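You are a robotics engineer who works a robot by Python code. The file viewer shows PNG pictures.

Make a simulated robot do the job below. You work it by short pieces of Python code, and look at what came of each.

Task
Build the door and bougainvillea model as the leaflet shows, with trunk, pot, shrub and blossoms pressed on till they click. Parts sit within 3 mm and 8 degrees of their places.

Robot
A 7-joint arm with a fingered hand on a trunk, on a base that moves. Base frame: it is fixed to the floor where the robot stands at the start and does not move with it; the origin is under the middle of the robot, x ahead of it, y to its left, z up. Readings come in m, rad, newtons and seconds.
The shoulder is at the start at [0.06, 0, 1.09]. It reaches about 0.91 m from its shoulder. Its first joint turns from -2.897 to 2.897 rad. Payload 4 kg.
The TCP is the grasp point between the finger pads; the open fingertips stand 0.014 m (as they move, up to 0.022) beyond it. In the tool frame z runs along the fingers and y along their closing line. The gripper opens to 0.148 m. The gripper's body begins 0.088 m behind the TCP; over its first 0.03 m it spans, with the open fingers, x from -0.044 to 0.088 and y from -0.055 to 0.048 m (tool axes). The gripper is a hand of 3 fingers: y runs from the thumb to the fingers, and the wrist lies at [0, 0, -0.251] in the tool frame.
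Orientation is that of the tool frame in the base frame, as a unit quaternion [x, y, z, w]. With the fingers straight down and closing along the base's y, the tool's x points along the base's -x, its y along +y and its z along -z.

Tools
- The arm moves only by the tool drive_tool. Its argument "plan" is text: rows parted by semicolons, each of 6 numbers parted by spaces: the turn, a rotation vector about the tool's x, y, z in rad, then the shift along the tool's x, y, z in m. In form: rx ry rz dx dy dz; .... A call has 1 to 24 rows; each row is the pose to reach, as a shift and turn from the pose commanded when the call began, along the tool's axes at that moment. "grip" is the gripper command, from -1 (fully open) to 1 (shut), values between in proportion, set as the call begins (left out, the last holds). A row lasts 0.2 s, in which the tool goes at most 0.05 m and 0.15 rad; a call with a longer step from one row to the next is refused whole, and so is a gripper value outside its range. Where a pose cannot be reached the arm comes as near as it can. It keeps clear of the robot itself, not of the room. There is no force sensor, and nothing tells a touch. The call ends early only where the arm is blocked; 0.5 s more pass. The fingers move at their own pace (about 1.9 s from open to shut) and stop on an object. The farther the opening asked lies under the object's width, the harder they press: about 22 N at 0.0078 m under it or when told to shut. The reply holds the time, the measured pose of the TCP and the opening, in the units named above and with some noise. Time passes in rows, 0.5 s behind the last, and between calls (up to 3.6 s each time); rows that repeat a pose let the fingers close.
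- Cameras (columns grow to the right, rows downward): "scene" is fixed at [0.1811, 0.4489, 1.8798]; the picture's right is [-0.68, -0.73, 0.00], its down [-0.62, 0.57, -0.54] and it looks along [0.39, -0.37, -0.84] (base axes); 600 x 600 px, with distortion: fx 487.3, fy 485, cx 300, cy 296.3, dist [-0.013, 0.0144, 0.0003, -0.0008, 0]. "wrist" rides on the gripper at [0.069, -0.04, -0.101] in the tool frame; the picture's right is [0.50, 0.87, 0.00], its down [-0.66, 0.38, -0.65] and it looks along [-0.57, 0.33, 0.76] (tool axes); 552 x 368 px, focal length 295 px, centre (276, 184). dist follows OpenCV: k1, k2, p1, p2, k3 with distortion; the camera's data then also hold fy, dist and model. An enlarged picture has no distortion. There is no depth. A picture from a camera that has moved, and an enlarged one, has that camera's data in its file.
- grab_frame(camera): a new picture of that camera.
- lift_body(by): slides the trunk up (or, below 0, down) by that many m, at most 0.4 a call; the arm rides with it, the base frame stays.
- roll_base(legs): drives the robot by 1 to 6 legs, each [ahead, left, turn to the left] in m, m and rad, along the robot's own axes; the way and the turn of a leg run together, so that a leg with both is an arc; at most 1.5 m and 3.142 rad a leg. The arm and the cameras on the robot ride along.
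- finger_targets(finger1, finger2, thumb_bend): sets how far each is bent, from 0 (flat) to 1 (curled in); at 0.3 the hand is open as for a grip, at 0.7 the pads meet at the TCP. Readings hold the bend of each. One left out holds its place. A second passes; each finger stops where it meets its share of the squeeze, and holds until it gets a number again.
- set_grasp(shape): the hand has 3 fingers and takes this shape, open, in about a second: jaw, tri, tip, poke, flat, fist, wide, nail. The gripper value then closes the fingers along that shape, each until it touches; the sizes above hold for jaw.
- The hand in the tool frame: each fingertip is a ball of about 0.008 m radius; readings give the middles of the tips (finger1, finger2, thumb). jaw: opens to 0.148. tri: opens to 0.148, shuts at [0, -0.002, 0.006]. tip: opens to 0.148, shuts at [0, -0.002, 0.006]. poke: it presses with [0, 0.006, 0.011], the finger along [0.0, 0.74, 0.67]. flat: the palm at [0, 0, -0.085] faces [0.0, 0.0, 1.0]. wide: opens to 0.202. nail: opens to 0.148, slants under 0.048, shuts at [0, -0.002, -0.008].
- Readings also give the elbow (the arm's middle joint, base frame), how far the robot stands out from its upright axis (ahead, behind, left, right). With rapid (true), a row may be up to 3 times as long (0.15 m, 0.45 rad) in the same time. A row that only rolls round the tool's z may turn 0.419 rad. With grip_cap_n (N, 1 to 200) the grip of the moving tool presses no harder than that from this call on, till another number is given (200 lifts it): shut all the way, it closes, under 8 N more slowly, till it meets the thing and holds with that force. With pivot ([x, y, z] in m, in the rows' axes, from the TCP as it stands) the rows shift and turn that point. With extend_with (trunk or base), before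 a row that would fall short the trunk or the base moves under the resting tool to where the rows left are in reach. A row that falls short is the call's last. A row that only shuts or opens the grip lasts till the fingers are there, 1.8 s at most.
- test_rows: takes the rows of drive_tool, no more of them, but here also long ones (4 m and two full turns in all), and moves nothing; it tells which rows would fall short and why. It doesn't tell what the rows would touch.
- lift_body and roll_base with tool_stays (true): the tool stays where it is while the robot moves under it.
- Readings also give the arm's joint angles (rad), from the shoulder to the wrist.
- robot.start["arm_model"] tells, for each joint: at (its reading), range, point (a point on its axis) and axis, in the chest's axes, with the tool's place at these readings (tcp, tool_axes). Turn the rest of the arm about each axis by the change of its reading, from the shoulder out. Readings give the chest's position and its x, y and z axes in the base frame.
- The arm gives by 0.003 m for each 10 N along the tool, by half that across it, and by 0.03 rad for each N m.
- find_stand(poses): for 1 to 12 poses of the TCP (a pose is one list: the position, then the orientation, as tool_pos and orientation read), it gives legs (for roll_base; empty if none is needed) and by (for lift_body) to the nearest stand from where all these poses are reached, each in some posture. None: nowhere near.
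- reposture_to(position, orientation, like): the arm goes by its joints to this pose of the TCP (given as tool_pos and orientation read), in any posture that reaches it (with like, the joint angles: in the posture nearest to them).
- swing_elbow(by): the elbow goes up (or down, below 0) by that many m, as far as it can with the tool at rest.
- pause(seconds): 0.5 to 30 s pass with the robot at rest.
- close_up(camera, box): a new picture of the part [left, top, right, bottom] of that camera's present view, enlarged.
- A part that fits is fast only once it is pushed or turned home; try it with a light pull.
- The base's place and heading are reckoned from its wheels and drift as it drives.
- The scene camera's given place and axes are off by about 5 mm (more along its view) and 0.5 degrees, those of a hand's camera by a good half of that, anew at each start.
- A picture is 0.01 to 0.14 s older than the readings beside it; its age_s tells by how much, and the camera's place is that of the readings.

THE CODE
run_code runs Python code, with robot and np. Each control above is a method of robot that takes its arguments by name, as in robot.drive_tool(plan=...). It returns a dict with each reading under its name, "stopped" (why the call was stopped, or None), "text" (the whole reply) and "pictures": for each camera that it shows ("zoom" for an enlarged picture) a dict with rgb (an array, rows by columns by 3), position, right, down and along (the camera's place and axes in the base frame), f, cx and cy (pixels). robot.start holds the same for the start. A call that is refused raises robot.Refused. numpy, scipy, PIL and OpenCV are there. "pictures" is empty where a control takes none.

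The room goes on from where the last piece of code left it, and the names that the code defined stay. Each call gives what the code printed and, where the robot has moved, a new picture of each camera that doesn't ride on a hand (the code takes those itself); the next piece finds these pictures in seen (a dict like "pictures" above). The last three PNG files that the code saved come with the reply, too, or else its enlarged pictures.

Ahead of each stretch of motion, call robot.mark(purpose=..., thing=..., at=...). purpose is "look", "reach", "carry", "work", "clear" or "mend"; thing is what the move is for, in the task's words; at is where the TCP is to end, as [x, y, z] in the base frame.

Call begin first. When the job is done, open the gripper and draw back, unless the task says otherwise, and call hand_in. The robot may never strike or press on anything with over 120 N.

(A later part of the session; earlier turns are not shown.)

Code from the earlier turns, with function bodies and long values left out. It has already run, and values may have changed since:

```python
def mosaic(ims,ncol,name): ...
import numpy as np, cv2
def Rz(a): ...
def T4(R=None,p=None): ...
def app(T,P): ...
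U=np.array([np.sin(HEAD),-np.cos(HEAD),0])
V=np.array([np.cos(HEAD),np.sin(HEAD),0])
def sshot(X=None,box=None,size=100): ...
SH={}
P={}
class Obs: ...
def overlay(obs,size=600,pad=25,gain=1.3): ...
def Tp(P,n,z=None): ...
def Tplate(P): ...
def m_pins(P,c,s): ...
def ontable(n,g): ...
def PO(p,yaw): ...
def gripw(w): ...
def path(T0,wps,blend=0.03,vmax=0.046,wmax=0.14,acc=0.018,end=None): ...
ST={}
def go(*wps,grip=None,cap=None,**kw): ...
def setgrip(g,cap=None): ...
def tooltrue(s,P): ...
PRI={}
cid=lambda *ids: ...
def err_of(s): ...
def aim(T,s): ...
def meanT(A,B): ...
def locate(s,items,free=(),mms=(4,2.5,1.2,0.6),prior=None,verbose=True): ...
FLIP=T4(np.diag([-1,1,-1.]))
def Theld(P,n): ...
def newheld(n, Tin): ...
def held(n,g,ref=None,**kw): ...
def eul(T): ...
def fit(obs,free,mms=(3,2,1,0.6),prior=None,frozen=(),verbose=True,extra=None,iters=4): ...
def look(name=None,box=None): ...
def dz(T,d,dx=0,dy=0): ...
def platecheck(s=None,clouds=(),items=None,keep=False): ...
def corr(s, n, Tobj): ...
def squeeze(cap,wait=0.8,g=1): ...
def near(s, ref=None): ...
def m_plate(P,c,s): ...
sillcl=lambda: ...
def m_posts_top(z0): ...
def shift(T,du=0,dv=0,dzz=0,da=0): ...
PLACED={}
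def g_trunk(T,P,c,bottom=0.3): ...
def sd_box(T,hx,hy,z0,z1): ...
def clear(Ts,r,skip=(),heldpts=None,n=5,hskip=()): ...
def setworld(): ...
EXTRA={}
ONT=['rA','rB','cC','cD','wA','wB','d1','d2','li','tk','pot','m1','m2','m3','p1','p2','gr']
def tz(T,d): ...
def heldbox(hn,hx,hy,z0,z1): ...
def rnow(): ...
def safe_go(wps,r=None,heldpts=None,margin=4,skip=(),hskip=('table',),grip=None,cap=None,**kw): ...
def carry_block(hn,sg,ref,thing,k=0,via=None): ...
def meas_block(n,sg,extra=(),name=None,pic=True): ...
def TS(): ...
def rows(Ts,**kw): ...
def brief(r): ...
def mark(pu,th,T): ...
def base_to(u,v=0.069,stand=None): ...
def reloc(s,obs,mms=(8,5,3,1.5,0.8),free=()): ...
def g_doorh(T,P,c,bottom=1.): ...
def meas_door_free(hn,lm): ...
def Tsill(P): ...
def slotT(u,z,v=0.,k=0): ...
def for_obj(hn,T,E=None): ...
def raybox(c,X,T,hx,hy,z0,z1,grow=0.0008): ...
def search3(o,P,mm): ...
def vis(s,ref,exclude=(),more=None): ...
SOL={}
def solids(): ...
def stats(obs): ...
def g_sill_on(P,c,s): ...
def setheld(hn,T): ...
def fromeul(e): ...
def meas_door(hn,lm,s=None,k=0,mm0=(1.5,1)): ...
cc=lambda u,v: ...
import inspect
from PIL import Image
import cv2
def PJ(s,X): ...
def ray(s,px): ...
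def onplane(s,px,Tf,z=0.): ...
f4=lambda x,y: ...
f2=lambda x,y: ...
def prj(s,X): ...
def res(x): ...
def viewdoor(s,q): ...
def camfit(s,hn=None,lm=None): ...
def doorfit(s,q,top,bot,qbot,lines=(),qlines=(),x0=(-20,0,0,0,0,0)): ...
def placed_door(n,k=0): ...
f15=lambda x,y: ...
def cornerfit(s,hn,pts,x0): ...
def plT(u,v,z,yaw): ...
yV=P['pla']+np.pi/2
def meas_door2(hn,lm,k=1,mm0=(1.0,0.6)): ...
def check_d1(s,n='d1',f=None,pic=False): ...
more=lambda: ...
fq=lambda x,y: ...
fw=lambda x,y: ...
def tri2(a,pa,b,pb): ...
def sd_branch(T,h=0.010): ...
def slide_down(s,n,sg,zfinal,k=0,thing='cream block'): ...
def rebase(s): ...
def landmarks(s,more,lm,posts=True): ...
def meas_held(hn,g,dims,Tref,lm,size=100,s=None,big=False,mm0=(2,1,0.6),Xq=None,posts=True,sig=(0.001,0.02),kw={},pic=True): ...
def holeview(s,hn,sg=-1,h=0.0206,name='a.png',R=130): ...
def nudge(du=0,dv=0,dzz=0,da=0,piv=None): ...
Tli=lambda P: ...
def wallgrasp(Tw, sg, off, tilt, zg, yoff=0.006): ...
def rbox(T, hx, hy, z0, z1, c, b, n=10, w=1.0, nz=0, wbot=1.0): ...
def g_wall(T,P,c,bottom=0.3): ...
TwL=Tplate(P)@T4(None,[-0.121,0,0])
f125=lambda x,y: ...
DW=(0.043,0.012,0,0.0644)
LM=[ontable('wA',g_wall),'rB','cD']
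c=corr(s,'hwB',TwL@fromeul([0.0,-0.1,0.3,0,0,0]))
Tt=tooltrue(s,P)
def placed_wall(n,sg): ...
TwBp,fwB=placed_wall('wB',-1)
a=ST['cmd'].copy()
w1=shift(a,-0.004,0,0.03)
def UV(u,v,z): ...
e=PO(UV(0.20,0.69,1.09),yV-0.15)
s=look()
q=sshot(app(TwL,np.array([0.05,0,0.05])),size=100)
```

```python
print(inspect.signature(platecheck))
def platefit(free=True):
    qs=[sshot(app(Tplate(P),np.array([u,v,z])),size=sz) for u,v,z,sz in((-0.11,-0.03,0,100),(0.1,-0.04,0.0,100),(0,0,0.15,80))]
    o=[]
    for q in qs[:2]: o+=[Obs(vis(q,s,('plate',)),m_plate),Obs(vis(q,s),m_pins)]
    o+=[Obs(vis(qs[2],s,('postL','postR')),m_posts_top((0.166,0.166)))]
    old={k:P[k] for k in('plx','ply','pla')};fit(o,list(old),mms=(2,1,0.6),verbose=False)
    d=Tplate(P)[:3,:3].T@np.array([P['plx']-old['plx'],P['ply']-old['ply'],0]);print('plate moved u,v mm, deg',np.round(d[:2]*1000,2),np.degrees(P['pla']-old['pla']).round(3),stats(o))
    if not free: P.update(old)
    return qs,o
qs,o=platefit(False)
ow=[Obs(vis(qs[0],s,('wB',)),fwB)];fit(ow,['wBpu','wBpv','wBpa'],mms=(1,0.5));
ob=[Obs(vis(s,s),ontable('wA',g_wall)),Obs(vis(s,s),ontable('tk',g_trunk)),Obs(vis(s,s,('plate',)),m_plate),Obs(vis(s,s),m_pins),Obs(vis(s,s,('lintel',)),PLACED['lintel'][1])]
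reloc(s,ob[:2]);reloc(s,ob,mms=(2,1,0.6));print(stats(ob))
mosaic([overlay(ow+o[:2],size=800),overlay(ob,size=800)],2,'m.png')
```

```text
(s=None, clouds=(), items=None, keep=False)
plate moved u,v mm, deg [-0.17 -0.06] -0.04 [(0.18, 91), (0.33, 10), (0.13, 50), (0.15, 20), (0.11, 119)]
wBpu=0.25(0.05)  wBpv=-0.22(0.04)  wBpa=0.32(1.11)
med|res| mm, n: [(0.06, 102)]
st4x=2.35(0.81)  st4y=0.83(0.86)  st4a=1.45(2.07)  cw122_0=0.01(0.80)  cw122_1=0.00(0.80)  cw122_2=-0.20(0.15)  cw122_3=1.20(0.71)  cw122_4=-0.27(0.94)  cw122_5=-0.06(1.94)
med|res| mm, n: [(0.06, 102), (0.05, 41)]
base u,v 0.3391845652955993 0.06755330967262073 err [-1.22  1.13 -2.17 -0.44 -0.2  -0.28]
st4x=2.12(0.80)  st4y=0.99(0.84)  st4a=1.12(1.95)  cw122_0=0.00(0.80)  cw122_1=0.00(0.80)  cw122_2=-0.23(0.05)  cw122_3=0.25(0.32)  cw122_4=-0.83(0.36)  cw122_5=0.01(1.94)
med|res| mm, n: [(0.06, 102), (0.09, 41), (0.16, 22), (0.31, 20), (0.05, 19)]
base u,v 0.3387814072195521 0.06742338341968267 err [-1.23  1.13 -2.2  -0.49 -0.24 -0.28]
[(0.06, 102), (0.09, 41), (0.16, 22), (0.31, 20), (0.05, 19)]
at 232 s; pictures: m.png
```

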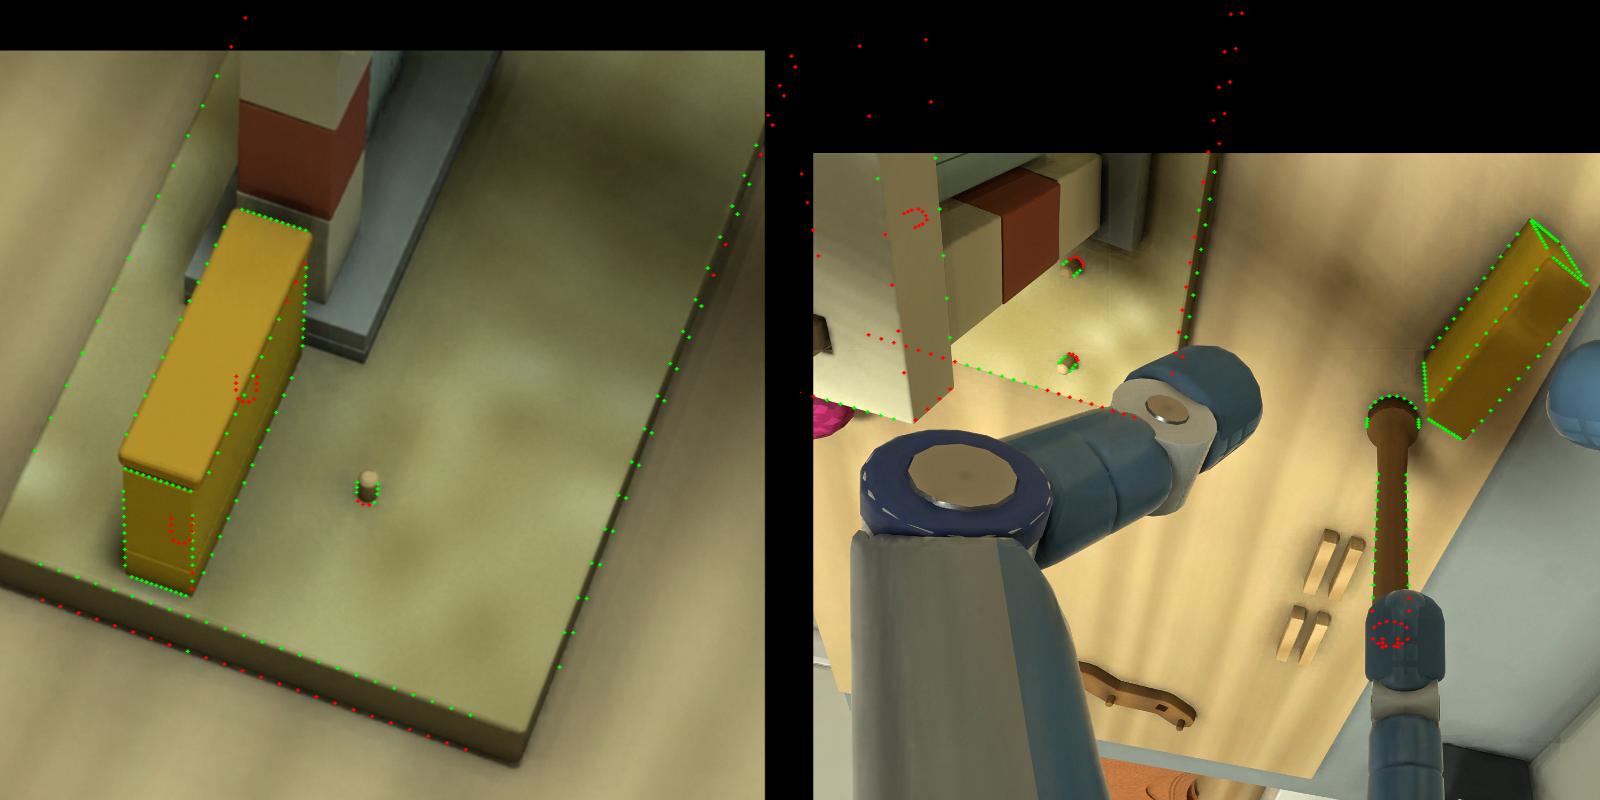

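```python
rebase(s)
Gd=wallgrasp(Tp(P,'wA'),-1,0.012,0,0.056);pre=dz(Gd,0.036)
print(clear([pre,Gd],0.042,n=4))
safe_go([dz(pre,0.05),pre],grip=gripw(0.068),margin=3,blend=0.04,acc=0.016)
s=look();o=locate(s,[('wA',ontable('wA',g_wall))],verbose=False,mms=(4,2.5,1.2,0.6));print(stats(o),'in tool',eul(np.linalg.inv(tooltrue(s,P))@Tp(P,'wA')@FLIP),'err',eul(err_of(s)))
assert stats(o)[0][0]<0.08 and stats(o)[0][1]>70
G=aim(Gd,s);go(G,acc=0.012,end=0.005)
s1=look();o=locate(s1,[('wA',ontable('wA',g_wall))],verbose=False);Tin=np.linalg.inv(tooltrue(s1,P))@Tp(P,'wA');print(stats(o),'in tool',eul(Tin@FLIP),'err',eul(err_of(s1)))
squeeze(10,1.0)
s=look();hp=newheld('hwA',Tin)
o=[Obs(near(s),held('hwA',g_wall))];fit(o,hp,mms=(3,2,1,0.6),verbose=False);print('in hand',eul(Theld(P,'hwA')@FLIP),stats(o))
mosaic([overlay(o,size=800,pad=100)],1,'m.png')
```

```text
rebased [ 1.43 -0.85  2.2 ]
[(5.2, 'wA', 'f2d', np.float64(0.56)), (37.5, 'table', 'f1d', np.float64(1.0)), (37.8, 'tk', 'f2p', np.float64(0.56)), (46.8, 'tkb', 'f2d', np.float64(1.0))]
clear [(14.3, 'wA', 'f2d', 1.0), (33.1, 'tk', 'f2m', 0.49), (68.0, 'lintel', 'thd', 0.0), (71.3, 'tkb', 'f2d', 1.0)]
t 233.3 pos [0.8506, -0.0244, 0.9571] w 0.0673 q [-0.108, 1.065, -0.579, 0.759, 0.508, 1.408, -0.038] chest z 1.0896 stopped None
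[(0.03, 102)] in tool [-13.19  -7.53  92.68   0.49  -0.07   0.21] err [ 1.11  0.69 -0.76 -0.49  0.07 -0.21]
t 234.5 pos [0.8502, -0.0239, 0.9206] w 0.0673 q [-0.113, 1.101, -0.565, 0.805, 0.508, 1.339, -0.047] chest z 1.0896 stopped None
[(0.05, 99)] in tool [-12.5   -6.59  55.75   0.11   0.17   0.2 ] err [ 1.8   1.13 -0.49 -0.6  -0.11 -0.41]
t 236.6 pos [0.8504, -0.024, 0.9206] w 0.0221 q [-0.113, 1.101, -0.565, 0.805, 0.508, 1.337, -0.047] chest z 1.0896 stopped None
237.6 [[0.0055, 0.0067, 0.0045], [-0.0079, 0.0058, 0.0024], [0.0, -0.0238, 0.0053]] 0.0212
in hand [-13.82  -4.56  54.13  -5.11  -0.04   1.94] [(0.11, 84)]
at 238 s; pictures: scene, m.png
```

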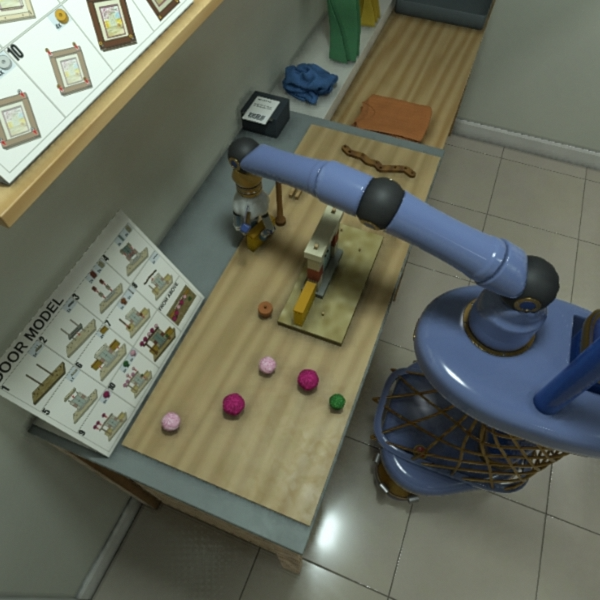

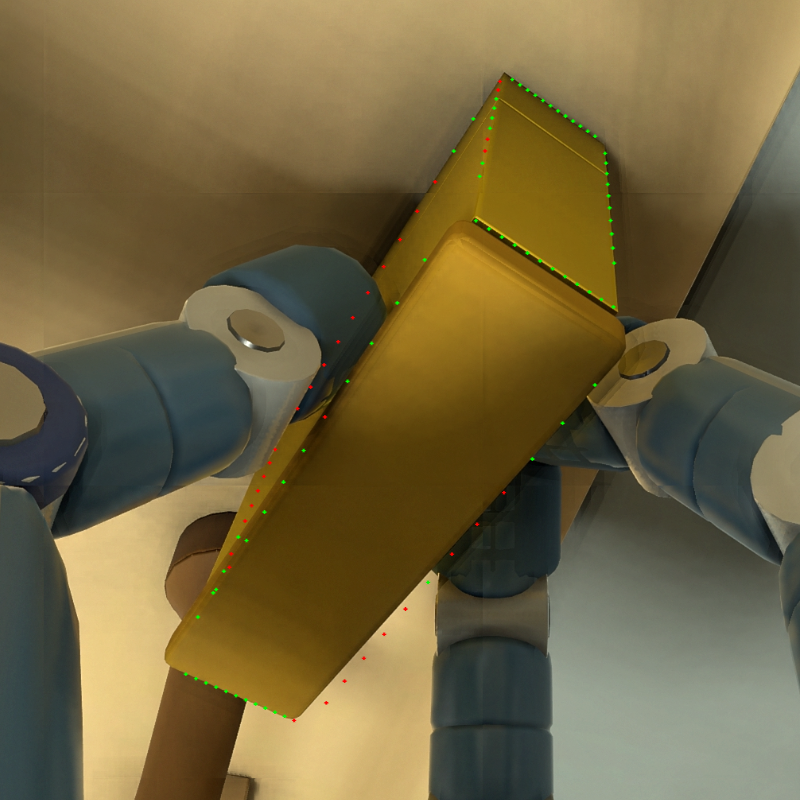

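```python
def score(o,tol=0.15):
    o.search(P,0.8) if False else None
    if not o.ok.any(): return 0
    return int((np.abs(o.res(P)/o.ppm[o.ok])<tol).sum())
def refit_held(s,hn,g,starts,mms=(2,1.2,0.7,0.5),piv=(0,0,0.009),**kw):
    hp=['%s_%d'%(hn,i) for i in range(6)];T0=Theld(P,hn);best=None
    for st in starts:
        setheld(hn,T4(None,piv)@fromeul(st)@T4(None,-np.array(piv))@T0)
        o=Obs(vis(s,s),held(hn,g,**kw))
        try: fit([o],hp,mms=mms,verbose=False,prior={n:(P[n],0.005 if i<3 else 0.1) for i,n in enumerate(hp)})
        except Exception as e: continue
        sc=score(o)
        if best is None or sc>best[0]: best=(sc,Theld(P,hn),o)
    setheld(hn,best[1]);print('in hand',eul(best[1]@FLIP),'score',best[0],stats([best[2]]));return [best[2]]
o=refit_held(s,'hwA',g_wall,[[0,0,0,0,0,a] for a in(-3,-1.5,0,1.5,3)])
ONT.remove('wA');setworld()
TwR=Tplate(P)@T4(Rz(np.pi),[0.121,0,0])
mark('carry','wall',for_obj('hwA',TwR))
a=ST['cmd'].copy();go(dz(a,0.008),shift(a,-0.004,-0.008,0.028),acc=0.008,vmax=0.02,blend=0.005);print(ST['r']['fingertips'])
s=look();o=refit_held(s,'hwA',g_wall,[[0,0,0,0,b,a] for a in(-1.5,0,1.5) for b in (0,2,4,6)],bottom=1.)
mosaic([overlay(o,size=800,pad=100)],1,'m.png')
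```

```text
in hand [-13.78  -5.44  54.21  -5.04   0.05   3.47] score 88 [(0.02, 92)]
t 238.9 pos [0.8407, -0.0247, 0.9489] w 0.0202 q [-0.133, 1.037, -0.571, 0.848, 0.492, 1.36, -0.049] chest z 1.0896 stopped None
[[0.0063, 0.0058, 0.0047], [-0.0091, 0.0061, 0.0034], [-0.0002, -0.0253, 0.0059]]
in hand [-10.9   -6.54  55.26  -4.45   3.93   2.38] score 91 [(0.02, 93)]
at 239 s; pictures: scene, m.png
```

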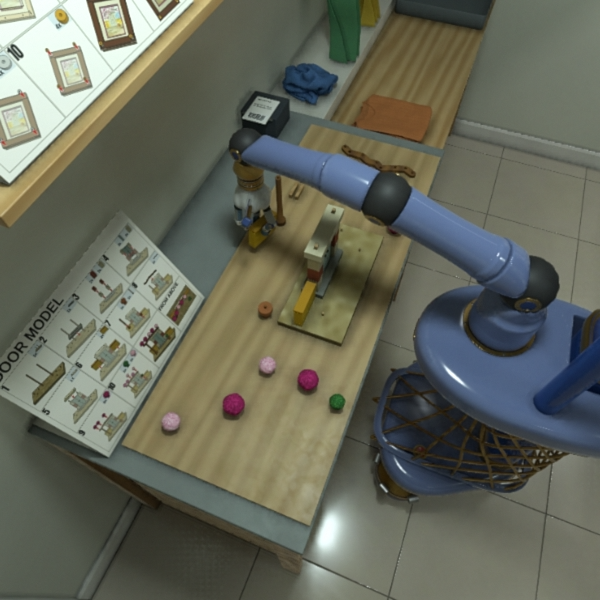

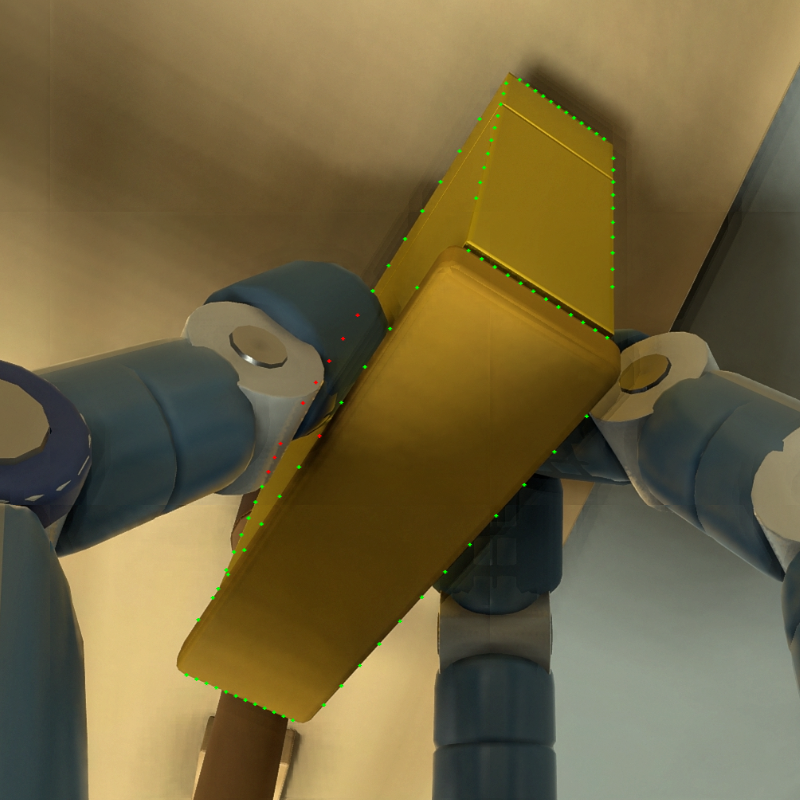

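```python
hbw=heldbox('hwA',0.043,0.011,0,0.0644)
TpinR=TwR@T4(None,[0,0,0.012])
c=for_obj('hwA',TpinR@T4(None,[-0.002,0,0.009]),fromeul([0,0,-0.5,0,0,-0.2]))
a=ST['cmd'].copy()
wps=[PO(UV(0.39,0.70,1.02),yV-0.5),PO(UV(0.45,0.655,1.07),yV-1.4),PO(UV(0.53,0.59,1.05),yV-2.5),shift(c,0.018,0,0.035),c]
Tsx=path(a,wps,blend=0.04,end=0.006,wmax=0.148,acc=0.012);print(len(Tsx))
safe_go(wps,heldpts=hbw,blend=0.04,end=0.006,wmax=0.148,acc=0.012);print(ST['r']['fingertips'])
s=look();q=sshot(app(TwR,np.array([0,0,0.04])),size=70)
Image.fromarray(s['rgb']).resize((1104,736)).save('c.png');Image.fromarray(q['rgb']).save('b.png')
```

```text
24
clear [(6.4, 'sill', 'held', 1.0), (8.5, 'pin_wr1', 'held', 1.0), (8.5, 'pin_wr2', 'held', 1.0), (10.1, 'stackR', 'held', 1.0)]
t 244.1 pos [0.7025, -0.2027, 0.9588] w 0.022 q [-0.49, 0.763, -1.248, 1.88, 0.92, 1.145, 2.0] chest z 1.0896 stopped None
[[0.0048, 0.0068, 0.004], [-0.0094, 0.0043, 0.0035], [-0.0002, -0.0253, 0.0059]]
at 244 s; pictures: scene, c.png, b.png
```

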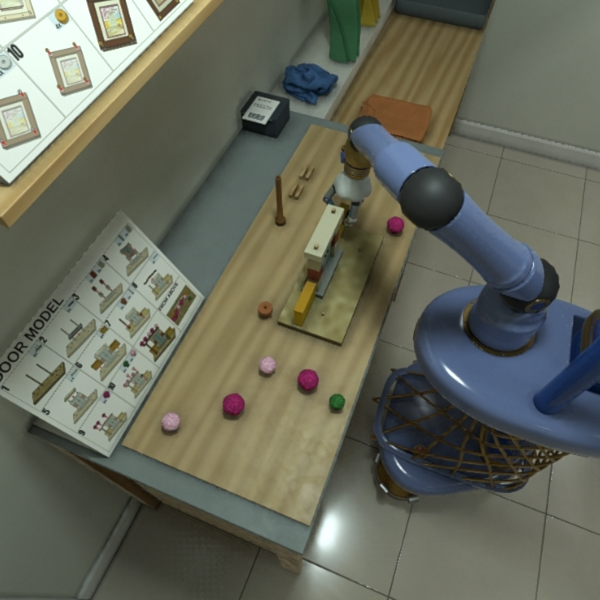

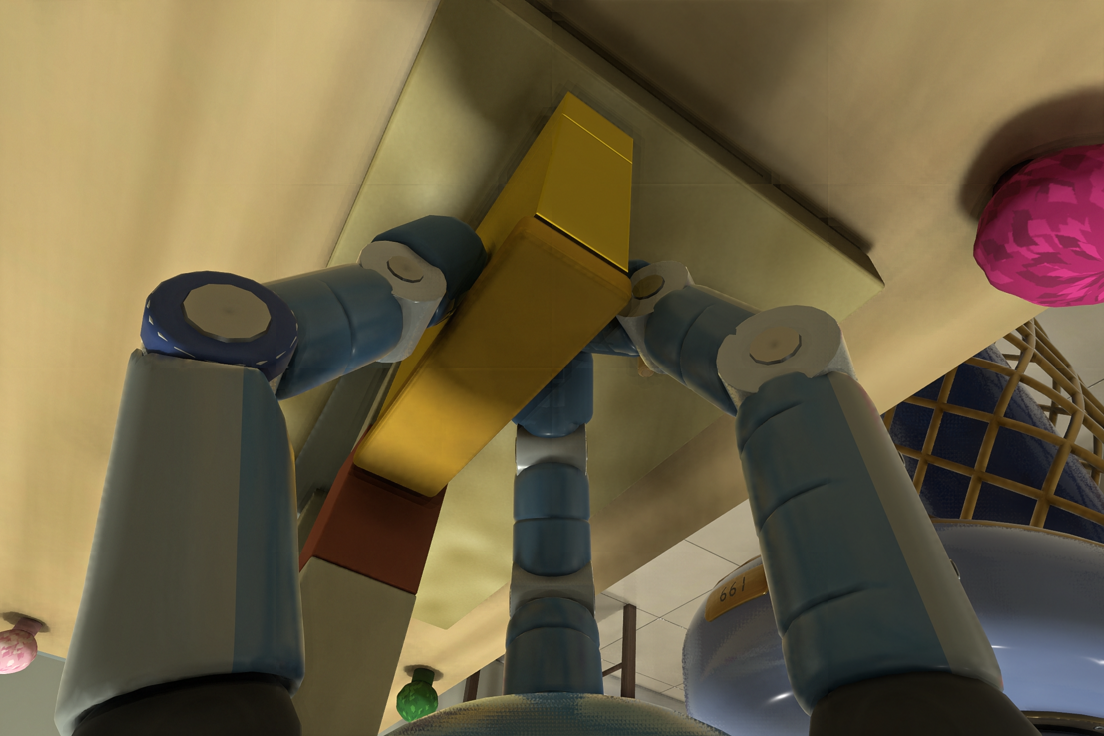

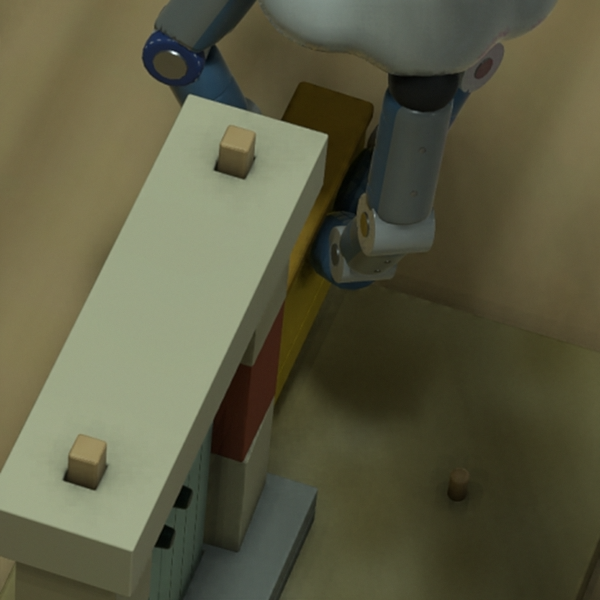

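```python
P.update(qhx=0.170,qhy=0.080,qb=0.0018,qlo=-0.030,qlu=0.,qz0=0.0)
m_plate_old=m_plate
def m_plate2(P,c,s):
    return rbox(Tplate(P)@T4(None,[P['qlu'],P['qlo'],0]),P['qhx'],P['qhy'],-P['plh']+P['qz0'],0,c,P['qb'],n=30,wbot=0.25)
ws=[k for k in SH if k.startswith('w') and k[1:].isdigit() and int(k[1:])>=76]
print(ws)
# scene views + wrist shots whose camera pose is fixed by other things
ob=[Obs(vis(q_,SH['w122'],('plate',)),m_plate2) for q_ in qs[:2]]
s122=SH['w122'];ob+=[Obs(vis(s122,s122,('plate',)),m_plate2)]
pr=dict(qhx=(0.17,0.0003),qhy=(0.08,0.0003),qb=(0.0018,0.001),qlo=(-0.03,0.0003),qlu=(0,0.0003),qz0=(0,0.0005))
fit(ob,list(pr),mms=(1.5,1,0.6),prior=pr)
mosaic([overlay(ob[:1],size=700),overlay(ob[1:2],size=700)],2,'m.png')
Image.fromarray(cv2.resize(np.clip((s['rgb'][0:640,1000:1840]/160.)**0.8*255,0,255).astype(np.uint8),None,fx=1.5,fy=1.5,interpolation=cv2.INTER_CUBIC)).save('a.png')
```

```text
['w76', 'w77', 'w78', 'w79', 'w80', 'w81', 'w82', 'w83', 'w84', 'w85', 'w86', 'w87', 'w88', 'w89', 'w90', 'w91', 'w92', 'w93', 'w94', 'w95', 'w96', 'w97', 'w98', 'w99', 'w100', 'w101', 'w102', 'w103', 'w104', 'w105', 'w106', 'w107', 'w108', 'w109', 'w110', 'w111', 'w112', 'w113', 'w114', 'w115', 'w116', 'w117', 'w118', 'w119', 'w120', 'w121', 'w122', 'w123', 'w124', 'w125', 'w126', 'w127']
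qhx=170.24(0.23)  qhy=79.57(0.09)  qb=2.31(0.51)  qlo=-30.23(0.06)  qlu=-0.28(0.12)  qz0=-0.11(0.41)
med|res| mm, n: [(0.04, 63), (0.1, 42), (0.12, 17)]
at 244 s; pictures: m.png, a.png
```

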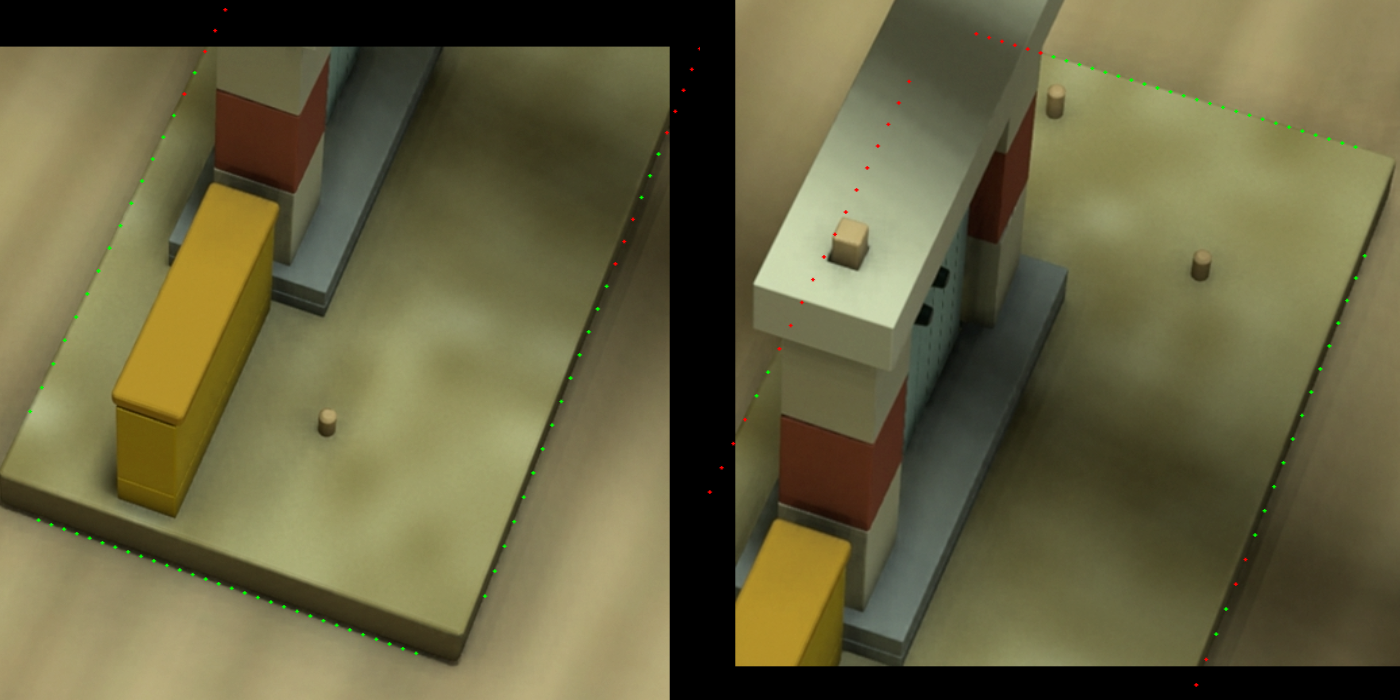

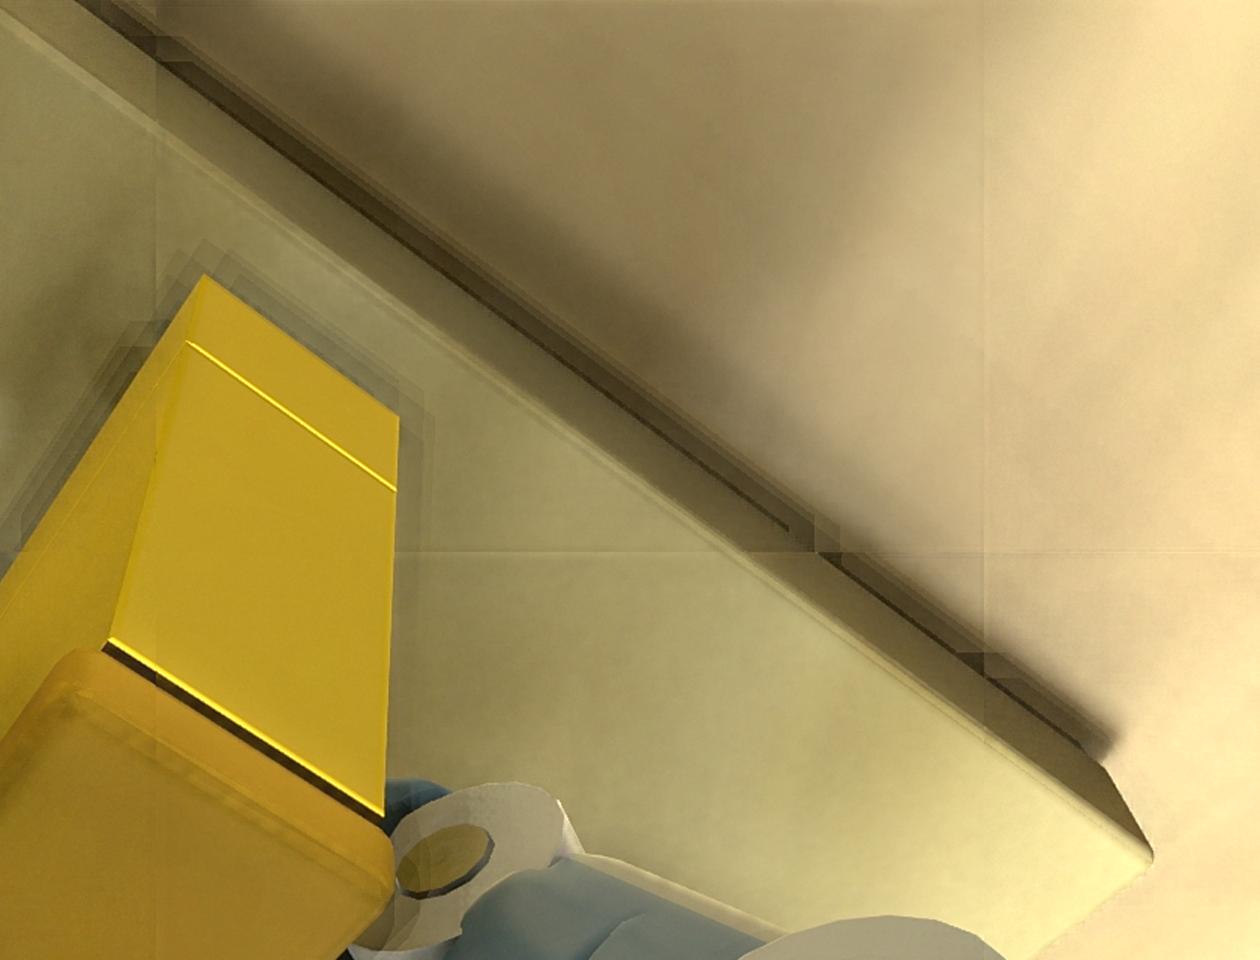

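```python
PW={}
for k in ws[-14:]: print(k,np.round(np.linalg.inv(Tplate(P))@tooltrue(SH[k],P),3)[:3,3],SH[k]['stand'],end='; ')
hW=Theld(P,'hwB')
sv={k:SOL.pop(k) for k in ['wB']};pv=PLACED.pop('wB')
obs=[];fr=[]
for k in ('w115','w116','w118','w119','w120'):
    t=SH[k]
    if abs((np.linalg.inv(Tplate(P))@tooltrue(t,P))[0,3]+0.145)>0.03: continue
    more=(lambda t=t:{'held':(tooltrue(t,P)@hW,0.046,0.014,-0.003,0.067)})
    obs+=[Obs(vis(t,t,('plate',),more),m_plate2),Obs(vis(t,t,(),more),m_pins),Obs(vis(t,t,(),more),ontable('wA',g_wall)),Obs(vis(t,t,('rB',),more),PLACED['rB'][1]),Obs(vis(t,t,('cD',),more),PLACED['cD'][1])];fr+=cid(t['id'])
pr2=dict(PRI);pr2.update(pr);pr2.update(qlu=(0,0.0001))
fit(obs+ob[2:],fr+list(pr),mms=(1.2,0.8,0.5),prior=pr2,verbose=False);print({k:round(P[k]*1000,2) for k in pr},stats(obs))
mosaic([overlay(obs[:5],size=900)],1,'m.png')
SOL.update(sv);PLACED['wB']=pv
```

```text
w114 [-0.376  0.188  0.061] 3; w115 [-0.376  0.188  0.061] 3; w116 [-0.143  0.01   0.075] 3; w117 [-0.14   0.01   0.069] 3; w118 [-0.139  0.009  0.068] 3; w119 [-0.139  0.009  0.068] 3; w120 [-0.139  0.009  0.064] 3; w121 [-0.14   0.009  0.056] 3; w122 [0.029 0.134 0.206] 4; w123 [0.039 0.201 0.071] 4; w124 [0.039 0.2   0.034] 4; w125 [0.039 0.201 0.033] 4; w126 [0.035 0.193 0.062] 4; w127 [ 0.137 -0.007  0.073] 4; {'qhx': np.float64(170.81), 'qhy': np.float64(80.32), 'qb': np.float64(2.99), 'qlo': np.float64(-30.18), 'qlu': np.float64(-0.33), 'qz0': np.float64(-1.57)} [(0.06, 32), (0.05, 10), (0.14, 83), (0.06, 21), (0.06, 10), (0.04, 29), (0.06, 10), (0.11, 92), (0.07, 18), (0.12, 10), (0.03, 29), (0.05, 10), (0.1, 92), (0.07, 18), (0.11, 10), (0.03, 29), (0.06, 10), (0.12, 83), (0.06, 20), (0.15, 9)]
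at 244 s; pictures: m.png
```

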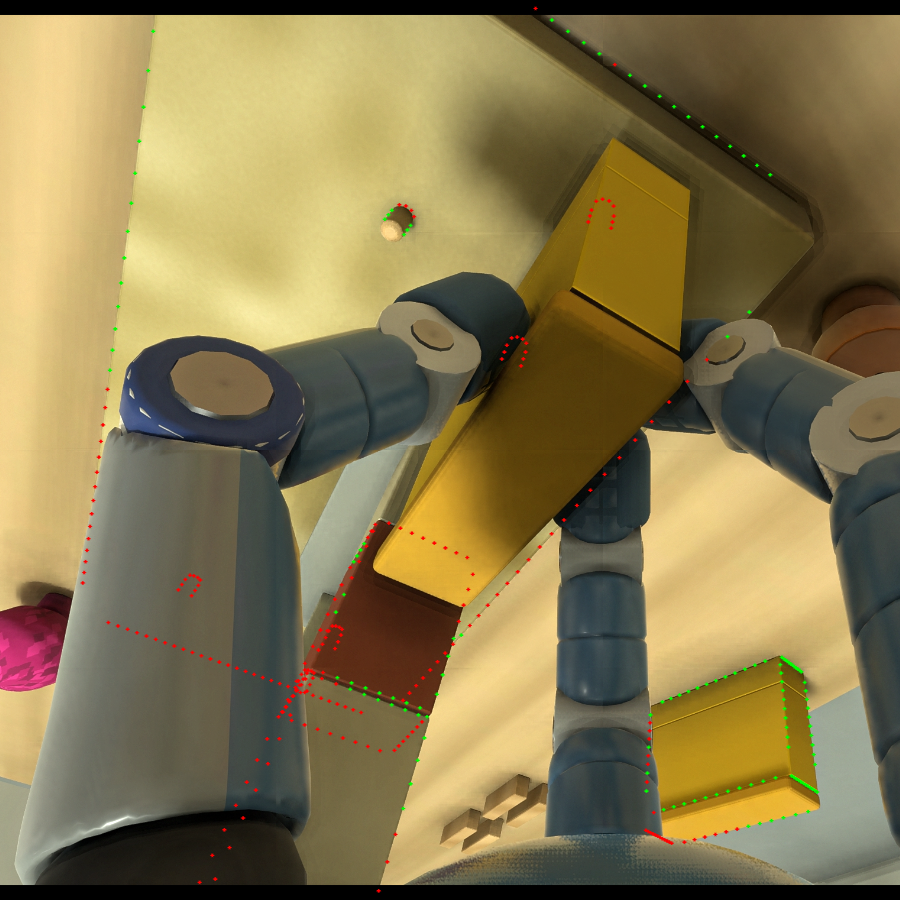

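```python
P.update(qhx=0.170,qhy=0.080,qb=0.002,qlo=-0.030,qlu=0.,qz0=0.0)
def m_plate2(P,c,s):
    return rbox(Tplate(P)@T4(None,[P['qlu'],P['qlo'],0]),P['qhx'],P['qhy'],-P['plh']+P['qz0'],0,c,P['qb'],n=30,wbot=0.,nz=6)
SOL.pop('wB');PLACED.pop('wB')
obs=[];fr=[]
for k in ('w116','w118','w120','w122','w96','w97','w91','w92'):
    t=SH[k];x=(np.linalg.inv(Tplate(P))@tooltrue(t,P))[0,3];more=None
    if k in('w116','w118','w120'):
        more=(lambda t=t:{'held':(tooltrue(t,P)@hW,0.046,0.014,-0.003,0.067)})
        obs+=[Obs(vis(t,t,(),more),m_pins),Obs(vis(t,t,(),more),ontable('wA',g_wall)),Obs(vis(t,t,('rB',),more),PLACED['rB'][1]),Obs(vis(t,t,('plate',),more),m_plate2)];fr+=cid(t['id'])
    elif k=='w122':
        obs+=[Obs(vis(t,t),ontable('wA',g_wall)),Obs(vis(t,t),ontable('tk',g_trunk)),Obs(vis(t,t),m_pins),Obs(vis(t,t,('plate',)),m_plate2)];fr+=cid(t['id'])
SOL.update(sv);PLACED['wB']=pv
obs+=[Obs(vis(q_,SH['w122'],('plate',)),m_plate2) for q_ in qs[:2]]
pr=dict(qhx=(0.17,0.00015),qhy=(0.08,0.00015),qb=(0.002,0.001),qlo=(-0.03,0.00015),qlu=(0,0.00015));pr2=dict(PRI);pr2.update(pr)
fit(obs,fr+list(pr),mms=(1.2,0.8,0.5),prior=pr2,verbose=False);print({k:round(float(P[k])*1000,2) for k in pr},stats(obs))
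m_plate=m_plate2
o=refit_held(s,'hwA',g_wall,[[0,0,0,0,b,a] for a in(-1.5,0,1.5) for b in (0,2,4)],bottom=1.)
LM=['rA','cC','lintel']
s=meas_held('hwA',g_wall,DW,TpinR,LM,size=70,s=s,big=True,posts=False,mm0=(0.8,0.5),kw=dict(bottom=1.))
```

```text
{'qhx': 170.1, 'qhy': 80.01, 'qb': 2.39, 'qlo': -29.99, 'qlu': -0.2} [(0.04, 10), (0.15, 83), (0.1, 20), (0.06, 21), (0.05, 10), (0.15, 93), (0.09, 18), (0.04, 22), (0.04, 10), (0.14, 82), (0.01, 17), (0.04, 22), (0.04, 102), (0.05, 41), (0.3, 20), (0.02, 8), (0.54, 22), (0.12, 34)]
in hand [-9.02 -7.34 55.69 -3.83  6.34  3.46] score 84 [(0.02, 89)]
wrist [-3.69 -3.58  6.8  -0.89  2.79 -1.12] both [-3.41 -3.6   6.59 -0.92  2.85 -1.03] 
  in hand [-9.06 -7.33 55.75 -3.83  6.33  3.47] err [-0.58 -2.34  1.54  0.25  0.5  -0.43] [(0.07, 24), (0.04, 21), (0.25, 11), (0.03, 89), (0.04, 22)]
at 244 s; pictures: m.png
```

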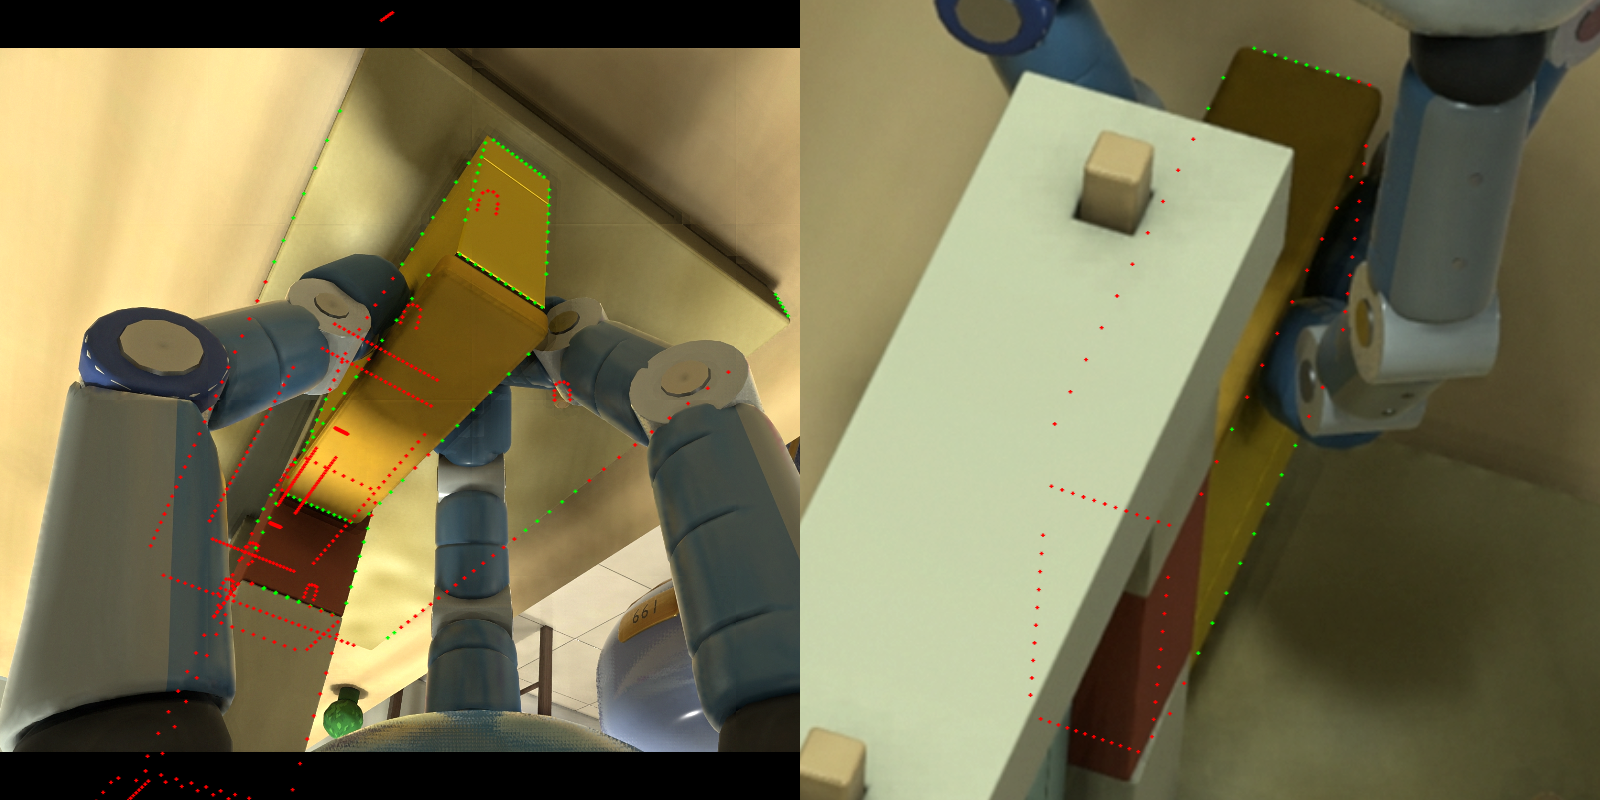

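```python
c=corr(s,'hwA',TpinR@fromeul([0,0,2.3,0,0.4,0]));mark('work','wall',dz(c,-0.014))
print(clear([c@err_of(s)],rnow()))
rows([meanT(ST['cmd'],c),c])
s=meas_held('hwA',g_wall,DW,TpinR,LM,size=70,posts=False,mm0=(1.5,1,0.6),kw=dict(bottom=1.));print(ST['r']['fingertips'])
```

```text
[(26.6, 'lintel', 'palm', np.float64(0.0)), (29.2, 'stackR', 'f2p', np.float64(0.0)), (37.9, 'pin_wr2', 'f1d', np.float64(0.0)), (42.7, 'postR', 'palm', np.float64(0.0)), (47.2, 'pin_wr1', 'f2d', np.float64(0.0))]
t 244.9 pos [0.7004, -0.2033, 0.9561] w 0.022 q [-0.442, 0.764, -1.215, 1.862, 0.927, 1.18, 1.972] chest z 1.0896 stopped None
wrist [-1.49 -0.8   3.29 -0.14  0.4  -0.41] both [-1.21 -0.93  3.12 -0.17  0.43 -0.28] 
  in hand [-8.98 -7.38 55.73 -3.78  6.4   3.47] err [ 0.48 -3.    0.7   0.41  0.49 -0.17] [(0.05, 25), (0.1, 25), (0.2, 10), (0.03, 89), (0.24, 23)]
[[0.0048, 0.0068, 0.004], [-0.0094, 0.0043, 0.0035], [-0.0002, -0.0253, 0.0059]]
at 245 s; pictures: scene, m.png
```

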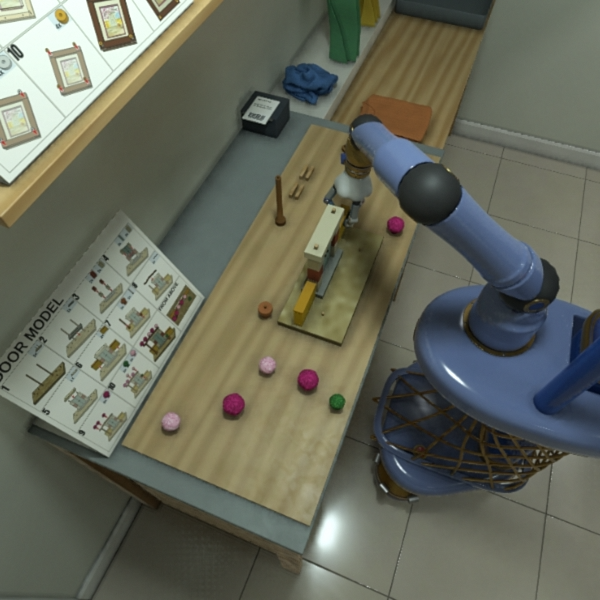

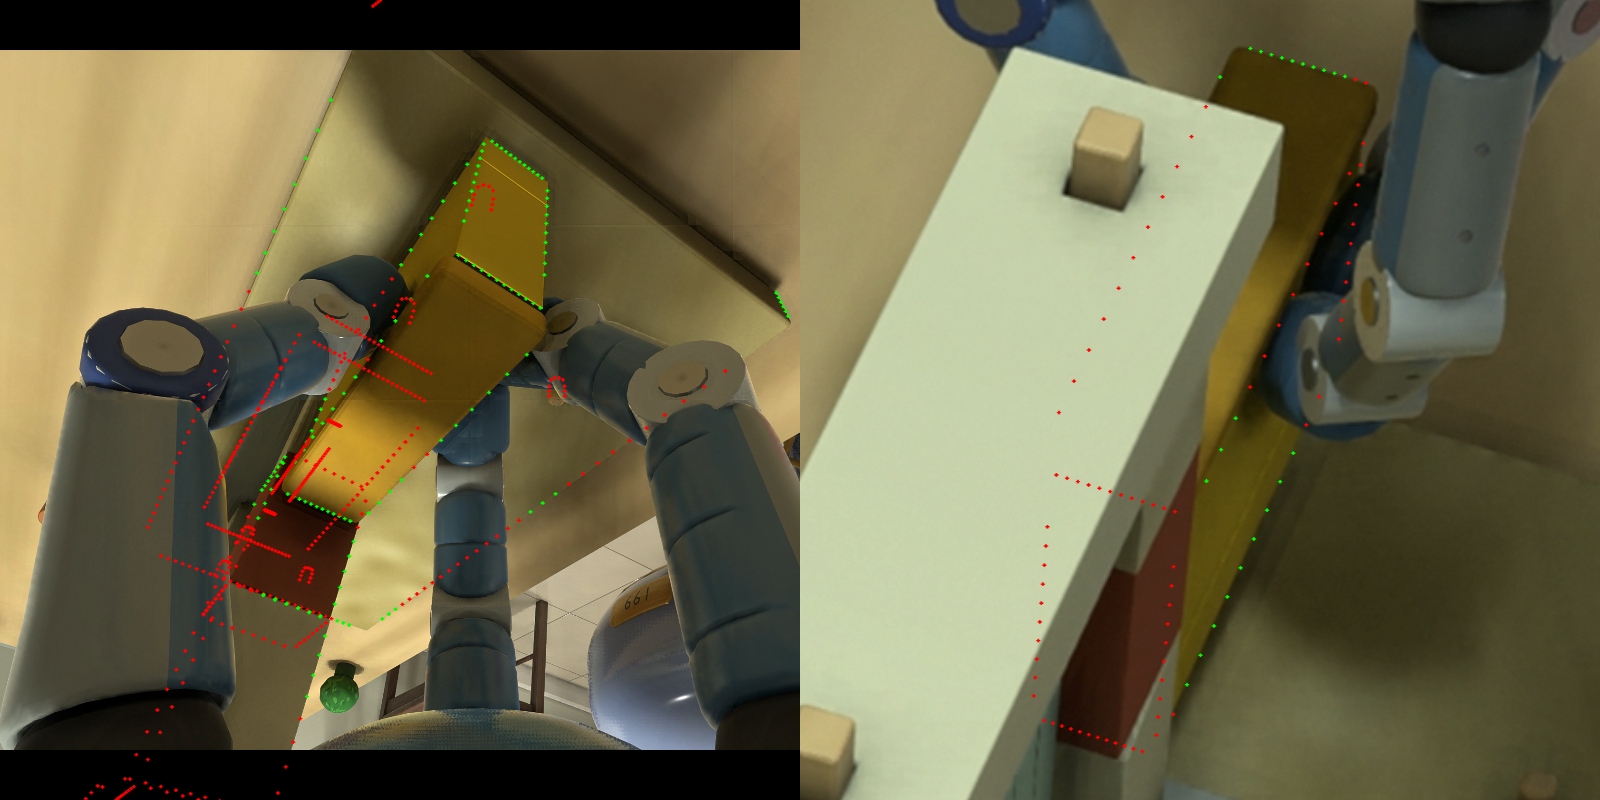

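```python
rows([nudge(-1.15,-0.75,-1.9,0.25)])
s=meas_held('hwA',g_wall,DW,TpinR,LM,size=70,posts=False,mm0=(1.0,0.6),kw=dict(bottom=1.))
d=s['off'][:3,3]*1000*np.array([-1,-1,1])
if max(abs(d[0]),abs(d[1]))<0.6:
    rows([nudge(-0.5*d[0],-0.5*d[1],-1.5),nudge(-0.5*d[0],-0.5*d[1],-d[2]-3)])
    s=meas_held('hwA',g_wall,DW,TpinR,LM,size=70,posts=False,mm0=(3,1.5,1.0,0.6),kw=dict(bottom=1.),sig=(0.002,0.03))
```

```text
t 245.5 pos [0.6994, -0.204, 0.9523] w 0.022 q [-0.442, 0.764, -1.21, 1.871, 0.929, 1.173, 1.962] chest z 1.0896 stopped None
wrist [-0.64  0.57  0.93 -0.11  0.44  0.09] both [-0.38  0.45  0.74 -0.15  0.4   0.21] 
  in hand [-8.96 -7.39 55.74 -3.77  6.42  3.48] err [ 0.94 -2.47  1.08  0.35  0.43 -0.41] [(0.05, 26), (0.07, 24), (0.22, 10), (0.03, 89), (0.07, 25)]
t 246.1 pos [0.7005, -0.2026, 0.9485] w 0.022 q [-0.442, 0.768, -1.204, 1.876, 0.934, 1.166, 1.96] chest z 1.0896 stopped None
wrist [ 0.33  0.26 -2.66 -0.38  0.46  0.05] both [ 0.45  0.25 -2.8  -0.39  0.43  0.08] 
  in hand [-8.92 -7.43 55.75 -3.72  6.48  3.54] err [ 0.25 -2.25  0.96  0.55  0.41 -0.36] [(0.04, 26), (0.15, 23), (0.27, 8), (0.02, 89), (0.05, 26)]
at 246 s; pictures: scene, m.png
```

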